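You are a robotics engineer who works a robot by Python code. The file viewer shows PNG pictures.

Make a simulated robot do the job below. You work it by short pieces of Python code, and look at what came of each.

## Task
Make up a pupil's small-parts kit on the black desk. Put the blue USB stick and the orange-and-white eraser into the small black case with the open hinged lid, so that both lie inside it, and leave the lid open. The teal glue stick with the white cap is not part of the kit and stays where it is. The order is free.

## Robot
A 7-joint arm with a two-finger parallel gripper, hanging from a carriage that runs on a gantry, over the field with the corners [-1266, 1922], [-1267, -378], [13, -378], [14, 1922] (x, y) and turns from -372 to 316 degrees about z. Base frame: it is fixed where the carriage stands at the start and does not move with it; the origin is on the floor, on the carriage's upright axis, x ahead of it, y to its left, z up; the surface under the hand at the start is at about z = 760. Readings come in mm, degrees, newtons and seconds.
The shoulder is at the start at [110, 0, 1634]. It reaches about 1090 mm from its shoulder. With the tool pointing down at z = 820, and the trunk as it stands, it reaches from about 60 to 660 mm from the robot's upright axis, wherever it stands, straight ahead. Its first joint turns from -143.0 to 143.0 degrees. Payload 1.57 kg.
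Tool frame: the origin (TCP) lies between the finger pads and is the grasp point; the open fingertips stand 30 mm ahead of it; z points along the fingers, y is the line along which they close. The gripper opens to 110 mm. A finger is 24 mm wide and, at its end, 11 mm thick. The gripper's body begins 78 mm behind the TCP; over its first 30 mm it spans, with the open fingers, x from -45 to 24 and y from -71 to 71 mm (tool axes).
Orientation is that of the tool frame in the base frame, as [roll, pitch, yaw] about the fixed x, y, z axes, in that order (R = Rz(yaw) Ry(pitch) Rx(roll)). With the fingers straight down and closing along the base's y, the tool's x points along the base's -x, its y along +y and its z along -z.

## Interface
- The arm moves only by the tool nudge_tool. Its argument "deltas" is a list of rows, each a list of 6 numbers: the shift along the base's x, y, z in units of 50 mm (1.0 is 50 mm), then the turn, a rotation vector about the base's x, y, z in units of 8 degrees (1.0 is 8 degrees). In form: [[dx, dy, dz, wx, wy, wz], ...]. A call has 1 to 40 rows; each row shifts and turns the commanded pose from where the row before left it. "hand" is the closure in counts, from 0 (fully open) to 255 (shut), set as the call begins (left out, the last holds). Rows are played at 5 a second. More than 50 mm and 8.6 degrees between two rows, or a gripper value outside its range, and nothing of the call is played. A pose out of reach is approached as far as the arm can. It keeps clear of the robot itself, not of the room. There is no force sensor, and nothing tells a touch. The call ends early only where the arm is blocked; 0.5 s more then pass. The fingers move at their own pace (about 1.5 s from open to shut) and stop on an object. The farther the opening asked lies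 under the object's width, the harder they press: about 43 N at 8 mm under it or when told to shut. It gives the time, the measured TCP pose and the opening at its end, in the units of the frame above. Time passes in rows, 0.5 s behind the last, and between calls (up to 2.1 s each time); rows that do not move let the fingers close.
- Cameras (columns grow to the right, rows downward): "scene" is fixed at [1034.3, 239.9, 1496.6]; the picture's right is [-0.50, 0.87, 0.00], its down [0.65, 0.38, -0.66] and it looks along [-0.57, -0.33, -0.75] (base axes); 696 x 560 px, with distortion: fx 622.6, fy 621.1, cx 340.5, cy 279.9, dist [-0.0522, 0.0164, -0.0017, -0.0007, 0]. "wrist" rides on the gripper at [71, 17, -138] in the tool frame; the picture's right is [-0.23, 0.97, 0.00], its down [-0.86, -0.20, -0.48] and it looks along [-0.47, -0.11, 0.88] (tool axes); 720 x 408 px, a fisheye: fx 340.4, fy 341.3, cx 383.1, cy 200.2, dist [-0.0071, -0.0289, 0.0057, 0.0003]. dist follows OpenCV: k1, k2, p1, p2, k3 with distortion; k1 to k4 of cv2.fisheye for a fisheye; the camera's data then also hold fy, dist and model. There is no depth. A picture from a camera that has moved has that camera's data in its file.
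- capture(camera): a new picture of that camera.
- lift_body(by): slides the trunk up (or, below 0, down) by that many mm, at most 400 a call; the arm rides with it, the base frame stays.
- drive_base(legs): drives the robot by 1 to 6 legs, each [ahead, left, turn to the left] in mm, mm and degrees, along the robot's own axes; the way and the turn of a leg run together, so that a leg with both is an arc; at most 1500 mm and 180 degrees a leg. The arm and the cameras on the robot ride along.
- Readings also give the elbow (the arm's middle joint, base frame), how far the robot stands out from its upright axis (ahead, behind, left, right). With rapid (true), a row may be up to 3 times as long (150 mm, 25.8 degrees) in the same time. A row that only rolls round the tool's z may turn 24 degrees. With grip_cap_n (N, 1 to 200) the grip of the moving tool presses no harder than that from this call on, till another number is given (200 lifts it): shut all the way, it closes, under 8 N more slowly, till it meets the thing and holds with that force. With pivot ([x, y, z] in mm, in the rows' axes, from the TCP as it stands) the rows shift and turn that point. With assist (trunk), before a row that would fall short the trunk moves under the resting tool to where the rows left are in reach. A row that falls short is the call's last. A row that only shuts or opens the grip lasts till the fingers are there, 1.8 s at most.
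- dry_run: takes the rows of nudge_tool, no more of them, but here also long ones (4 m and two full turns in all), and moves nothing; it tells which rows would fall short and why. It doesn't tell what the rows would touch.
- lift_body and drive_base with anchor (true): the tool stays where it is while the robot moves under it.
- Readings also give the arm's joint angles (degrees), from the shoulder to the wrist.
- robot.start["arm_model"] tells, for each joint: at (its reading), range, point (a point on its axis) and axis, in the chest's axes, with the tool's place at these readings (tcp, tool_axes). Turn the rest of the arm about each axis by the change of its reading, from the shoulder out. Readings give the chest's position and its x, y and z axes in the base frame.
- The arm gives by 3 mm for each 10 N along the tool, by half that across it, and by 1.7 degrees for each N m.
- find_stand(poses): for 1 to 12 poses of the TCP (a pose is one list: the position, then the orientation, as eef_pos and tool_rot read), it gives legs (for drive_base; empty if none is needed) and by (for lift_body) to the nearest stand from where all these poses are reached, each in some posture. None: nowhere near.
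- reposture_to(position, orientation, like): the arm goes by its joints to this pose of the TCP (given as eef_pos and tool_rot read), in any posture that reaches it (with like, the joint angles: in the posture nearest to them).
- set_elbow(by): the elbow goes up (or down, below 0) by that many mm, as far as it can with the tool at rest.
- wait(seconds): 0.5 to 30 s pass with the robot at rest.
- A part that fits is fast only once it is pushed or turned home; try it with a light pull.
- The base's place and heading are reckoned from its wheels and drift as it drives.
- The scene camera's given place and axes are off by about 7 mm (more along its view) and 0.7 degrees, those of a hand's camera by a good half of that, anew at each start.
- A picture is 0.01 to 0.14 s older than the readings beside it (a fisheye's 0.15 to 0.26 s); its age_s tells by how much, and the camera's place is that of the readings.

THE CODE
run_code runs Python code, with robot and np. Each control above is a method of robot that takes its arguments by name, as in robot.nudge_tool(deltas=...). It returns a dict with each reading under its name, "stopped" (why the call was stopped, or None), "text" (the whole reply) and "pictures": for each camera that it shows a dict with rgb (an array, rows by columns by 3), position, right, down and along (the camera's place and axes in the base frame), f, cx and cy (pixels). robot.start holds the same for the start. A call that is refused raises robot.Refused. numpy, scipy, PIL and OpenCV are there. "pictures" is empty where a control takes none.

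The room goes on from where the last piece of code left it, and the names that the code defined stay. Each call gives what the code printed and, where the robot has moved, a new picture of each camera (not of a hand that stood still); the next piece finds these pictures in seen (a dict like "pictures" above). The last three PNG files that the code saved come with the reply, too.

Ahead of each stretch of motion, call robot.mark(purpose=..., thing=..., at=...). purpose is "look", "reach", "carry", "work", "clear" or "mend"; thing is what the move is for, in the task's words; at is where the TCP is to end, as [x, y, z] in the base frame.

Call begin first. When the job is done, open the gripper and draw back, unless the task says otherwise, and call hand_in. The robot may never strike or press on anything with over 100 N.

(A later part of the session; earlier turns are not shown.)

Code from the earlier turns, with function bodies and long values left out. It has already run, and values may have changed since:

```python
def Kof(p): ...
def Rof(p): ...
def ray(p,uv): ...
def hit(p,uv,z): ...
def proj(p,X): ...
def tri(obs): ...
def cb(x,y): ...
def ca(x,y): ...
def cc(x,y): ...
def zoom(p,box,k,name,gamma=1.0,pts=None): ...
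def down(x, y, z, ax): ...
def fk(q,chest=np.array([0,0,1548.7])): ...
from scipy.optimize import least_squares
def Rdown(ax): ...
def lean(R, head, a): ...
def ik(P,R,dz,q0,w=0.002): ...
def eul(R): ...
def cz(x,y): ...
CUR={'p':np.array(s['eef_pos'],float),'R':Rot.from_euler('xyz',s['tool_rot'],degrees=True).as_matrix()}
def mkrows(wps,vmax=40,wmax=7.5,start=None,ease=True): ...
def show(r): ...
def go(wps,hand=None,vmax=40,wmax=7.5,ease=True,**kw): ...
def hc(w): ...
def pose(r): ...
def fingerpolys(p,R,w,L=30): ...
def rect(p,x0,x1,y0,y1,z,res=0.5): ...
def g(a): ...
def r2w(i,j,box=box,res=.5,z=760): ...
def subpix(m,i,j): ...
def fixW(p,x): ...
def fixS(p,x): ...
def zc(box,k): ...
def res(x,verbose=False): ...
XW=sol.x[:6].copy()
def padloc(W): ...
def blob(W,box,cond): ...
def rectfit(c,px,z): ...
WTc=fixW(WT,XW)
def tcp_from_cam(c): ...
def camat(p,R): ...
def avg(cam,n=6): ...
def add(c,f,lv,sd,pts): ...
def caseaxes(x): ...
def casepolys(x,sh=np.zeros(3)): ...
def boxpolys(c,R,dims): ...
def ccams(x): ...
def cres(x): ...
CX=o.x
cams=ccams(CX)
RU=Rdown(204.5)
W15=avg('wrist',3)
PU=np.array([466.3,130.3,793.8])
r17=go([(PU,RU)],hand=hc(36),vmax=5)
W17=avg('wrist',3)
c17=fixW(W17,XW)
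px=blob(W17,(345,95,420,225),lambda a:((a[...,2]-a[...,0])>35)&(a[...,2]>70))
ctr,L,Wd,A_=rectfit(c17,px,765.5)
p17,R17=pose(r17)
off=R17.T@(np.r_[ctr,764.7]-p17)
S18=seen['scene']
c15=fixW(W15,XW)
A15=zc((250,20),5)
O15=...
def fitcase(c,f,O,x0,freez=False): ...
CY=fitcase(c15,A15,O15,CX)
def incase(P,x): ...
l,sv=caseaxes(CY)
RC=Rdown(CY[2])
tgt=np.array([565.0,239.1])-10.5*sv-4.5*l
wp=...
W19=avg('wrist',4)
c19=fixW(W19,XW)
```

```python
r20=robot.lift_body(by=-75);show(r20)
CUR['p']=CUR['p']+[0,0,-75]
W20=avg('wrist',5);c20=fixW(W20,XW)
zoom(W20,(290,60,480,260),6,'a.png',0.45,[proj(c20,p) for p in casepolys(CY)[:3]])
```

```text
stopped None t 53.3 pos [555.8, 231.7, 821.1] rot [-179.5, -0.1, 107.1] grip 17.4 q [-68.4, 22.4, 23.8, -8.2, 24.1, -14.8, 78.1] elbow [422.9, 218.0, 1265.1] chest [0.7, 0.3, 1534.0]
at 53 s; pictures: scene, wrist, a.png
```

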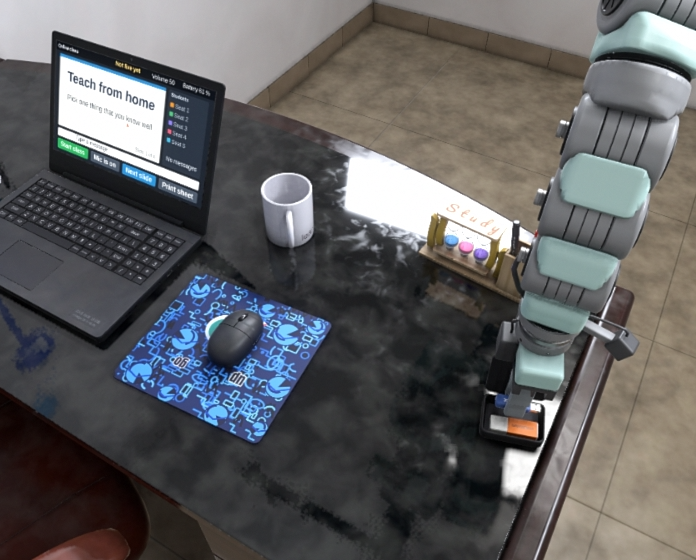

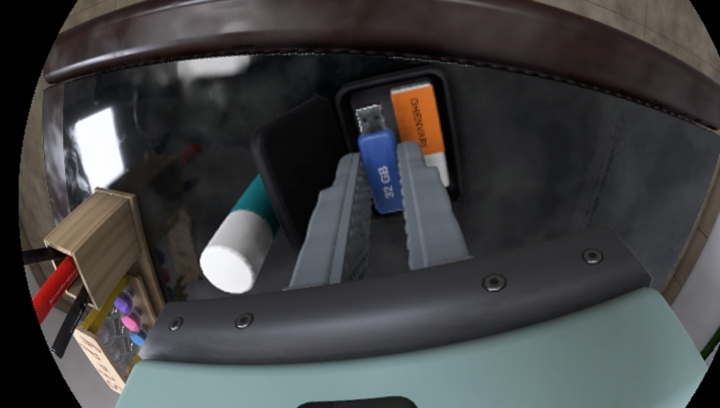

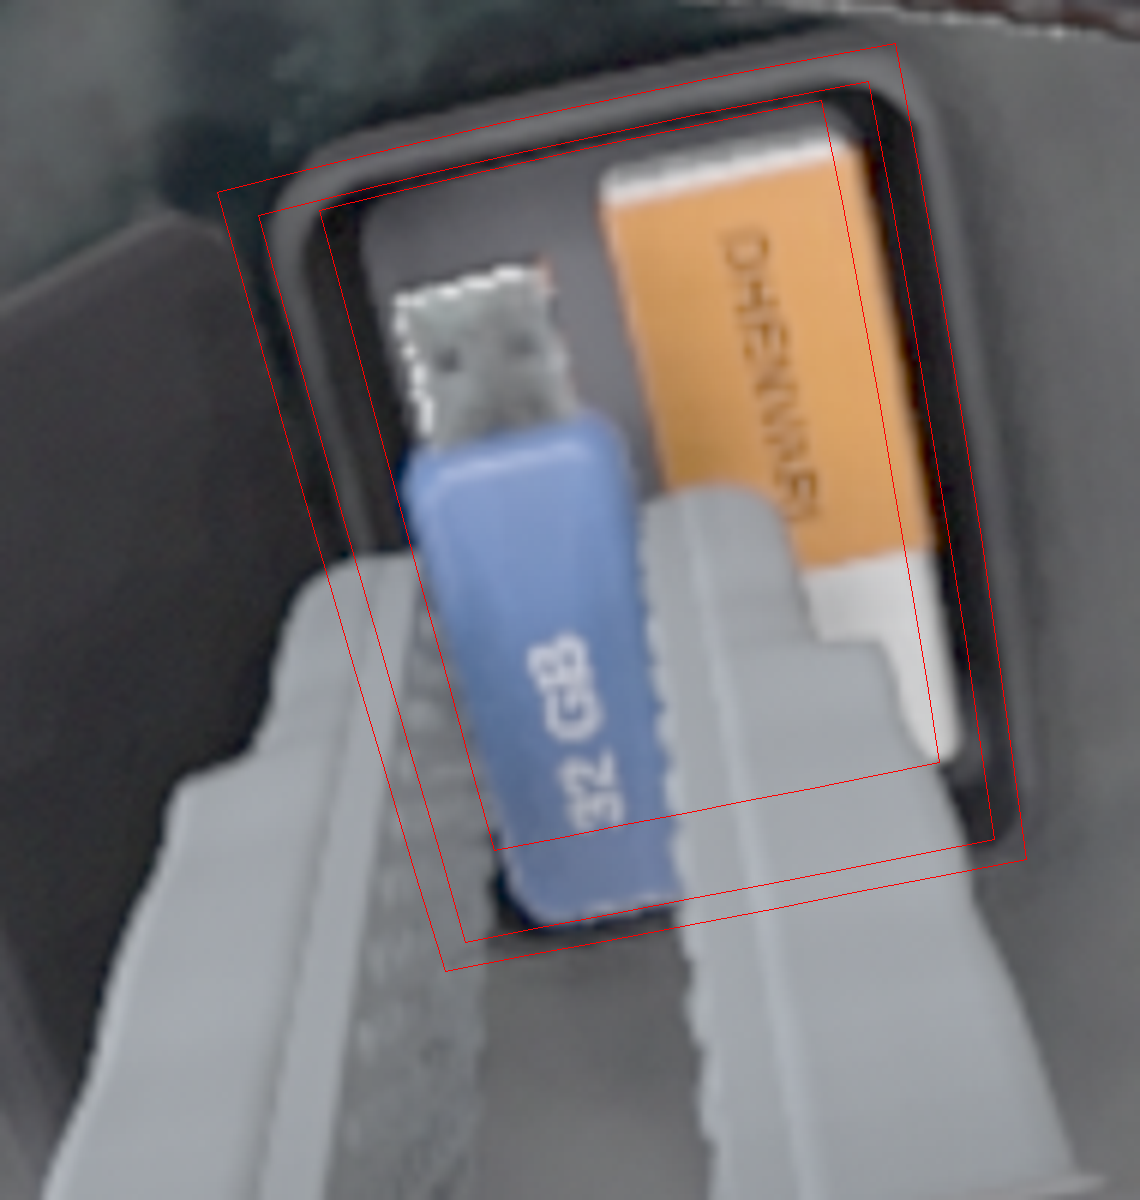

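```python
A20=zc((290,60),6)
O20=[('i','B',[(303,260),(335,400),(376,540)]),('i','P',[(380,192),(580,138),(790,92)]),('i','F',[(920,170),(965,430),(1010,740)]),('i','M',[(540,940),(650,918),(980,852)]),('f','B',[(365,250)])]
CZ=fitcase(c20,A20,O20,CY)
p20,R20=pose(r20);pt,Rt=tcp_from_cam(c20);print(pt,eul(Rt))
print('eraser',incase(np.array([hit(c20,A20(*q),777) for q in ((602,205),(668,485),(862,150),(935,548),(962,750))]),CZ))
# stick in the tool frame
def intool(uv,z): return hit(WTc,uv,z)
UT=np.array([intool(A20(*q),z) for q,z in (((392,300),26),((545,260),26),((402,480),28),((625,432),28),((525,922),26),((680,905),26))]);print(UT)
print('stick',incase(UT@Rt.T+pt,CZ));print('tcp',incase(pt+30*Rt[:,2],CZ))
```

```text
[566.71 239.6  107.08  -1.9 ] [-0.34  0.24  0.08 -0.28  0.4   0.64 -0.08 -0.07 -0.2   0.27  0.17  0.
 -0.66 -0.51]
[556.76 233.42 820.77] [-179.41   -0.08  107.21]
eraser [[ 31.41  -0.51  -0.2 ]
 [  5.    -0.29  -0.2 ]
 [ 31.64  22.44  -0.2 ]
 [ -6.09  22.62  -0.2 ]
 [-27.2   22.18  -0.2 ]]
[[ 34.02  -5.99  26.  ]
 [ 34.36   6.45  26.  ]
 [ 18.64  -9.33  28.  ]
 [ 18.48   9.39  28.  ]
 [-23.41  -8.99  26.  ]
 [-24.84   4.94  26.  ]]
stick [[ 31.06 -17.67  17.68]
 [ 31.43  -5.24  17.55]
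 [ 15.68 -20.99  15.69]
 [ 15.57  -2.28  15.5 ]
 [-26.38 -20.53  17.63]
 [-27.77  -6.6   17.48]]
tcp [[ -2.94 -11.64  13.57]]
at 53 s; pictures: none, as the robot has not moved
```

```python
d=np.r_[-0.5*sv-1.2*l,-10.5]
r21=go([(CUR['p']+d,RC)],vmax=3)
W21=avg('wrist',5);c21=fixW(W21,XW)
zoom(W21,(290,60,480,260),6,'a.png',0.45,[proj(fixS(c21,[0,0,-1.9,0,0,0]),p) for p in casepolys(CZ)[:3]])
```

```text
stopped None t 54.7 pos [557.8, 230.5, 811.8] rot [-179.5, -0.1, 107.1] grip 17.4 q [-67.0, 21.6, 22.6, -7.5, 25.2, -15.0, 79.1] elbow [425.0, 216.2, 1257.0] chest [0.7, 0.3, 1534.0]
  err [ 1.65  0.07 -0.7 ] [-0.05  0.51  0.07]
at 55 s; pictures: scene, wrist, a.png
```

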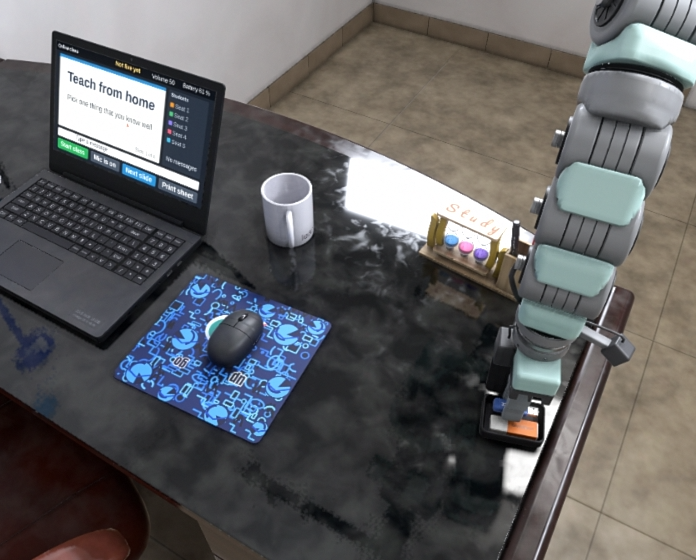

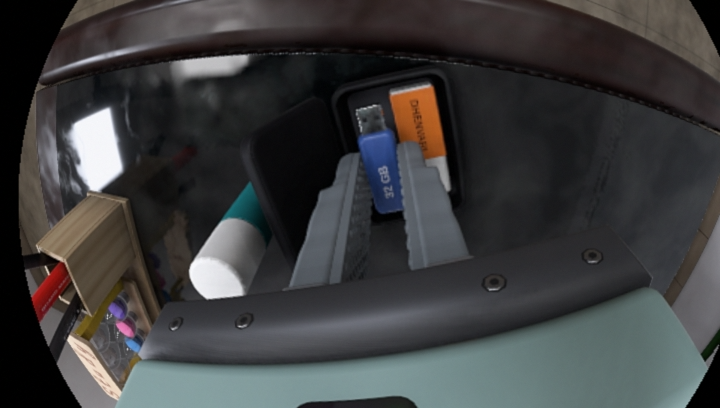

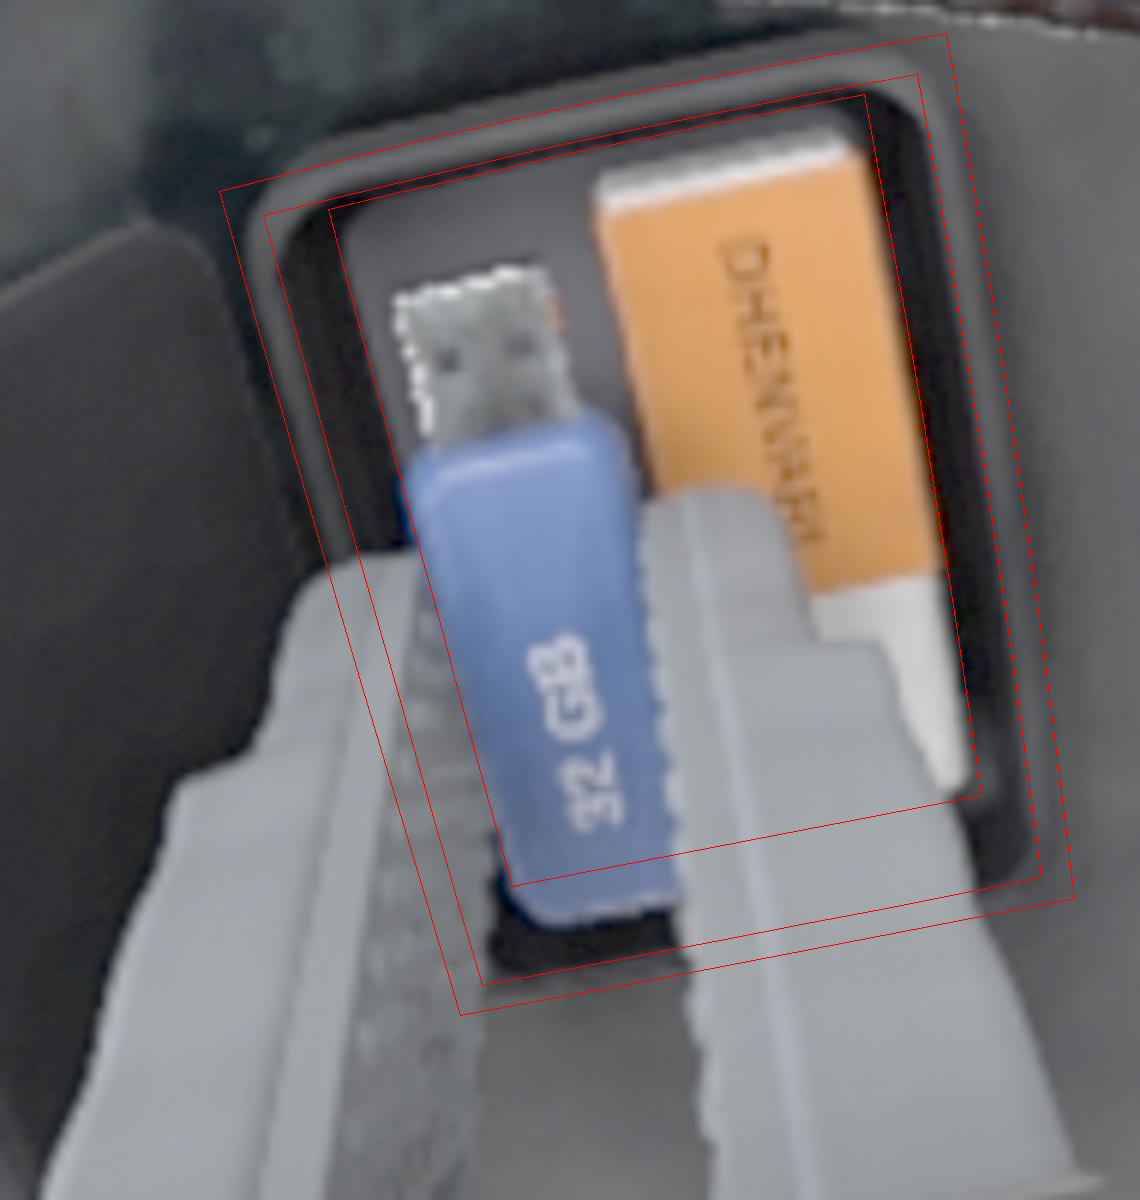

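```python
d=np.r_[-2.2*sv,-0.7]
r22=go([(CUR['p']+d,RC)],vmax=1.5,ease=False)
W22=avg('wrist',5);c22=fixW(W22,XW)
zoom(W22,(290,60,480,260),6,'a.png',0.45,[proj(fixS(c22,[0,0,-1.9,0,0,0]),p) for p in casepolys(CZ)[:3]])
```

```text
stopped None t 55.5 pos [556.9, 230.9, 810.1] rot [-179.6, -0.1, 107.1] grip 17.4 q [-67.0, 21.7, 22.5, -7.7, 25.4, -14.8, 78.8] elbow [425.3, 218.8, 1251.9] chest [0.8, 0.3, 1534.0]
  err [ 2.85  1.12 -1.7 ] [-0.02  0.41  0.07]
at 56 s; pictures: scene, wrist, a.png
```

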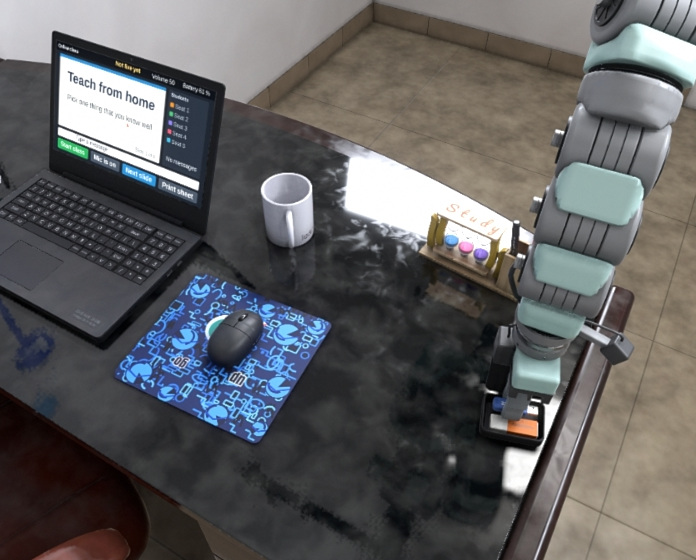

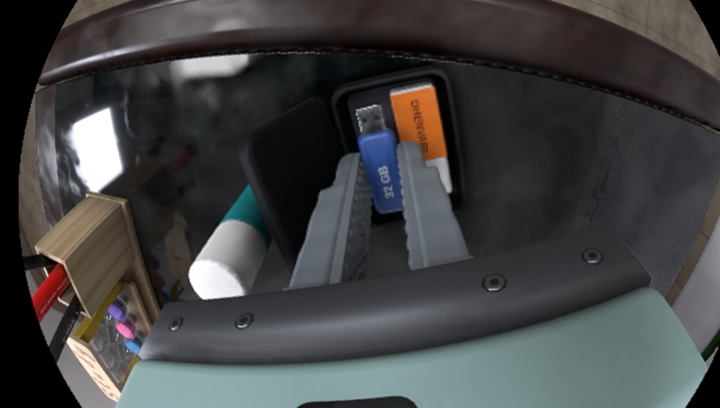

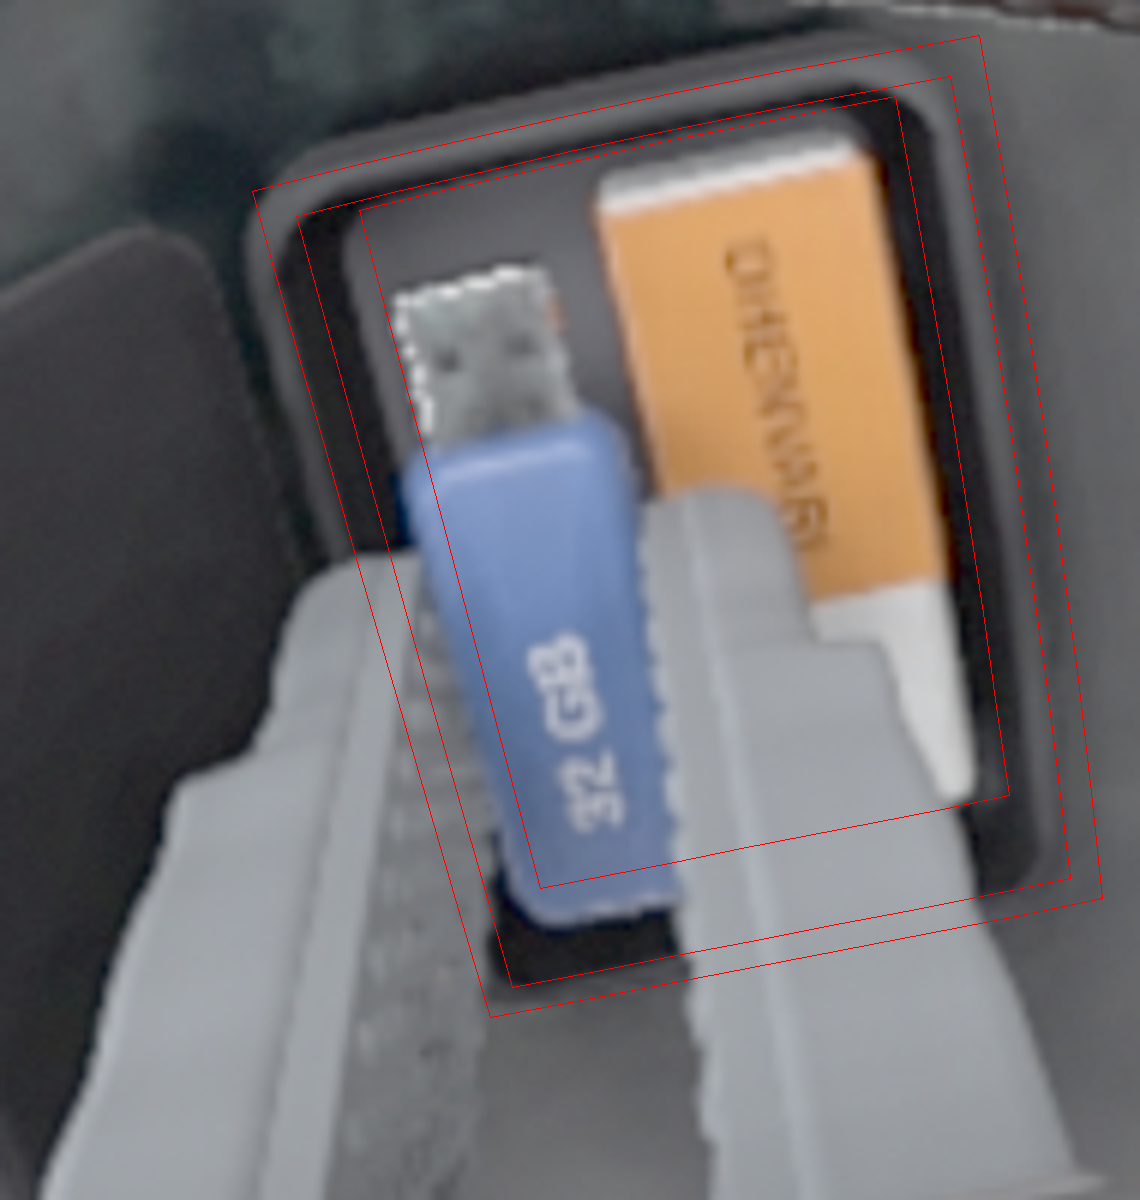

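```python
robot.mark(purpose='clear',thing='blue USB stick',at=[556,231,811])
r23=robot.nudge_tool(deltas=[[0]*6],hand=hc(23));show(r23)
W23=avg('wrist',3)
zoom(W23,(290,60,480,260),6,'a.png',0.45)
```

```text
stopped None t 56.1 pos [556.0, 230.4, 809.5] rot [-179.6, -0.1, 107.1] grip 23.2 q [-67.1, 21.7, 22.6, -7.8, 25.3, -14.7, 78.6] elbow [424.0, 218.5, 1251.4] chest [0.7, 0.3, 1534.0]
at 56 s; pictures: scene, wrist, a.png
```

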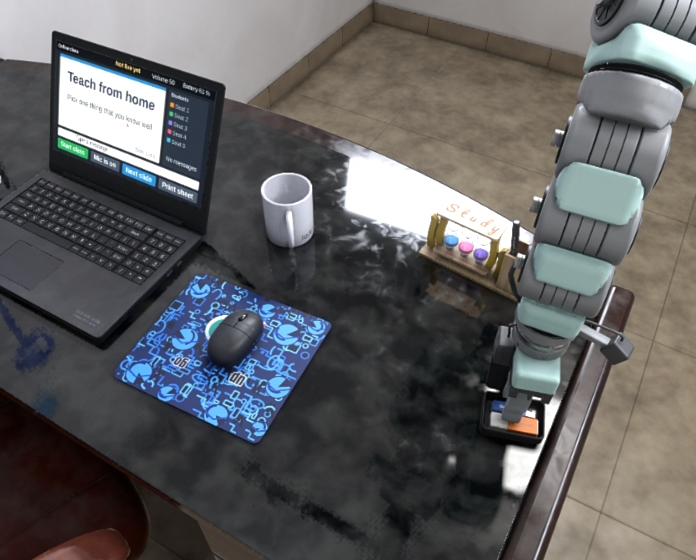

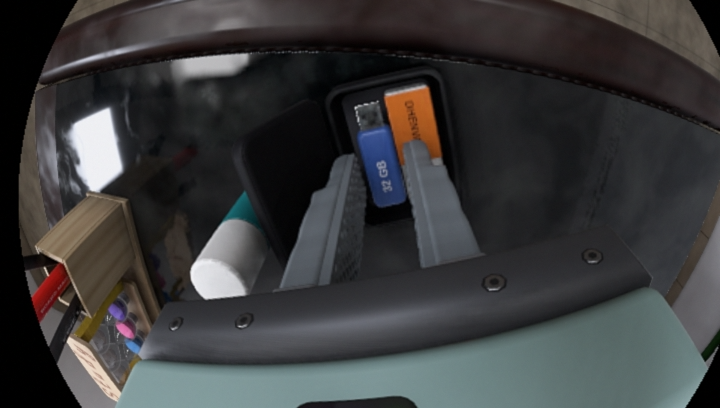

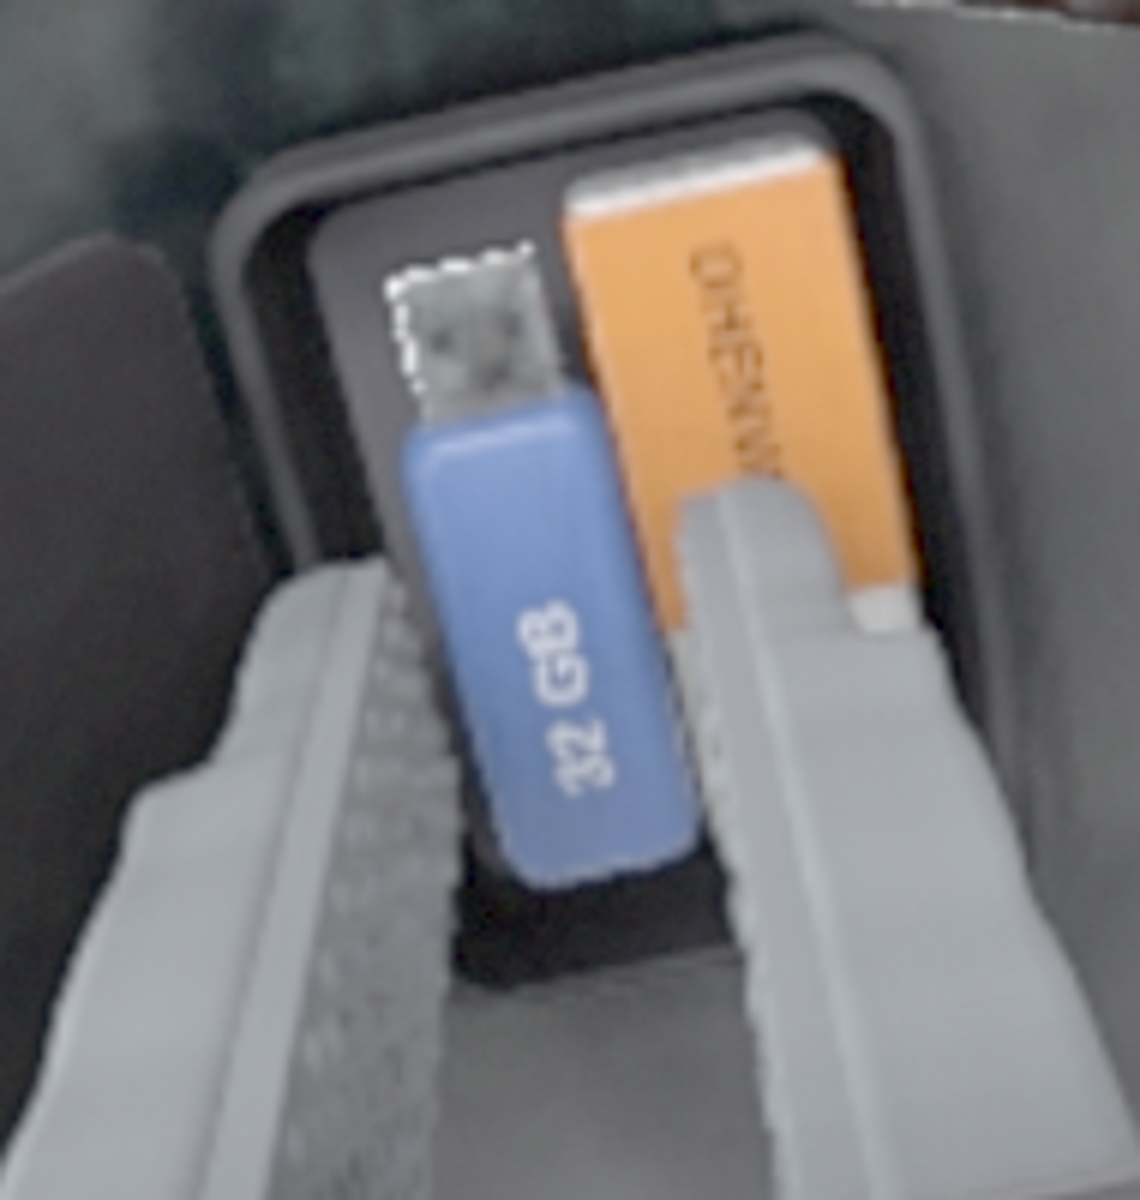

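```python
robot.mark(purpose='clear',thing='small black case',at=[562,222,970])
r24=robot.lift_body(by=105);show(r24)
CUR['p']=CUR['p']+[0,0,105]
r25=go([(np.array([562,222,970.]),RC)],hand=0,vmax=12)
W25=avg('wrist',4);S25=avg('scene',4)
zoom(W25,(270,10,450,190),6,'a.png',0.5)
zoom(S25,(460,310,580,460),7,'b.png',0.55)
```

```text
stopped None t 58.0 pos [555.8, 230.6, 915.6] rot [-179.6, -0.1, 107.1] grip 23.4 q [-67.8, 21.7, 23.0, -7.7, 25.6, -14.9, 78.5] elbow [424.0, 221.2, 1357.0] chest [-0.9, -0.3, 1638.5]
stopped None t 59.8 pos [562.0, 223.0, 968.0] rot [-179.6, -0.1, 107.1] grip 109.7 q [-72.9, 25.3, 29.4, -10.1, 17.7, -14.6, 74.6] elbow [433.3, 218.4, 1411.6] chest [-0.9, -0.3, 1638.5]
  err [ 0.  1. -2.] [-0.02  0.41  0.07]
at 60 s; pictures: scene, wrist, a.png, b.png
```

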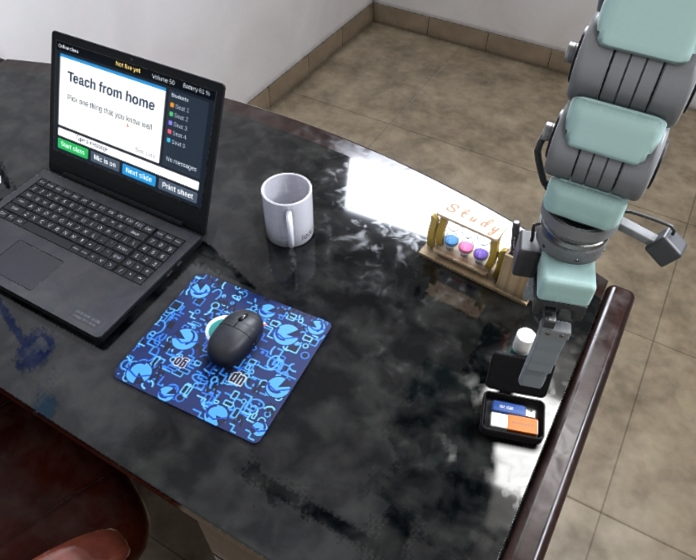

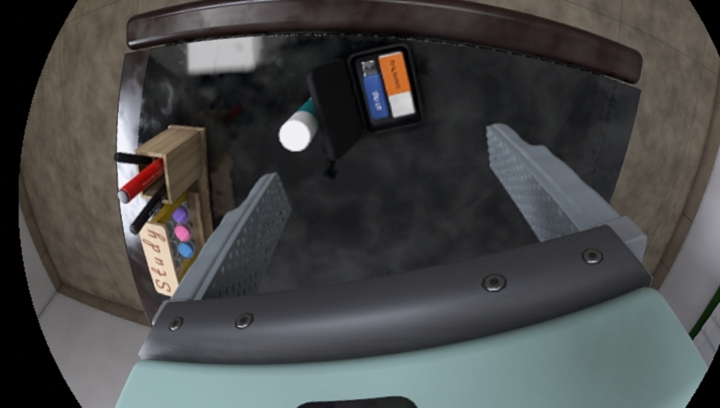

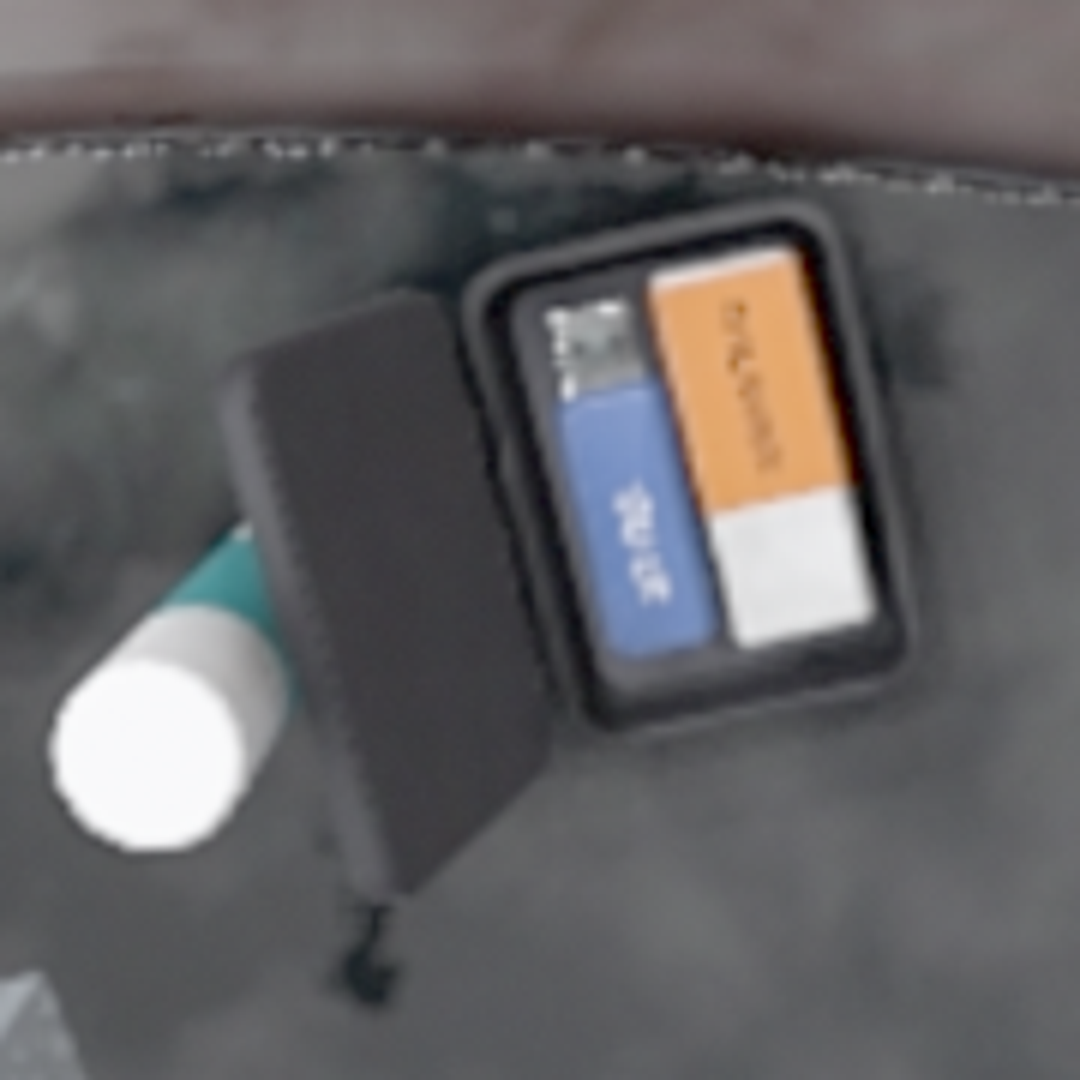

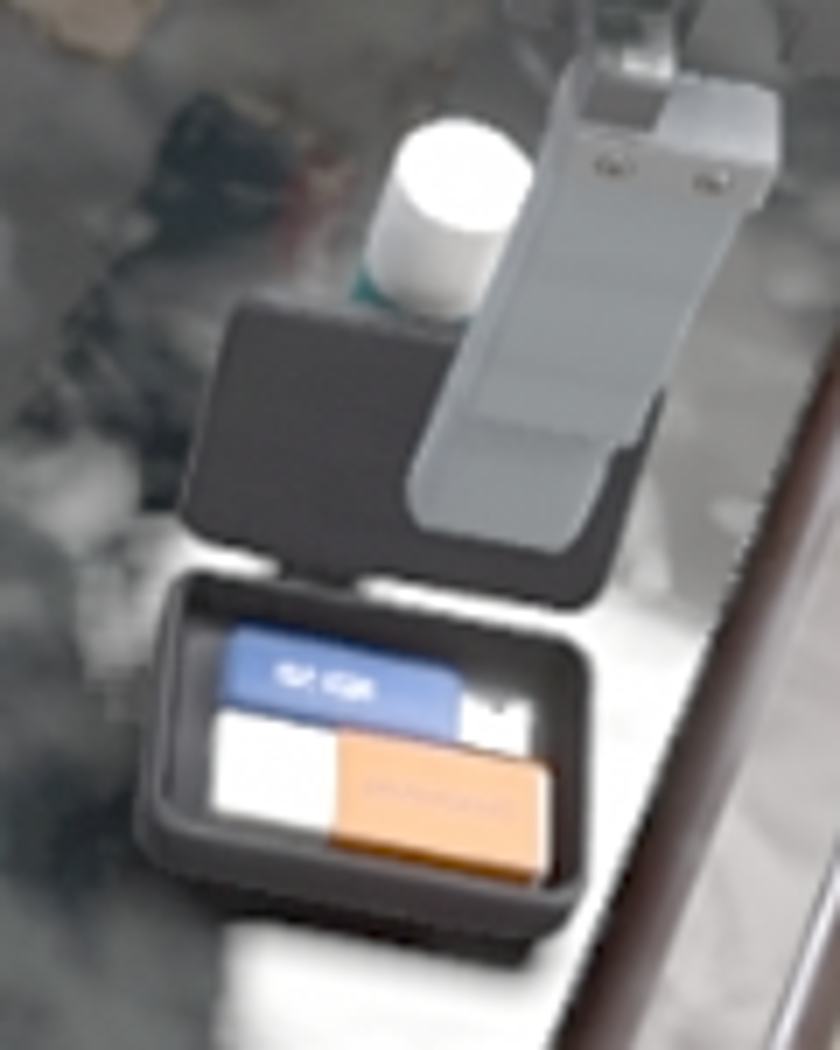

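Request:
hand_in()

```text
Handed in.
```

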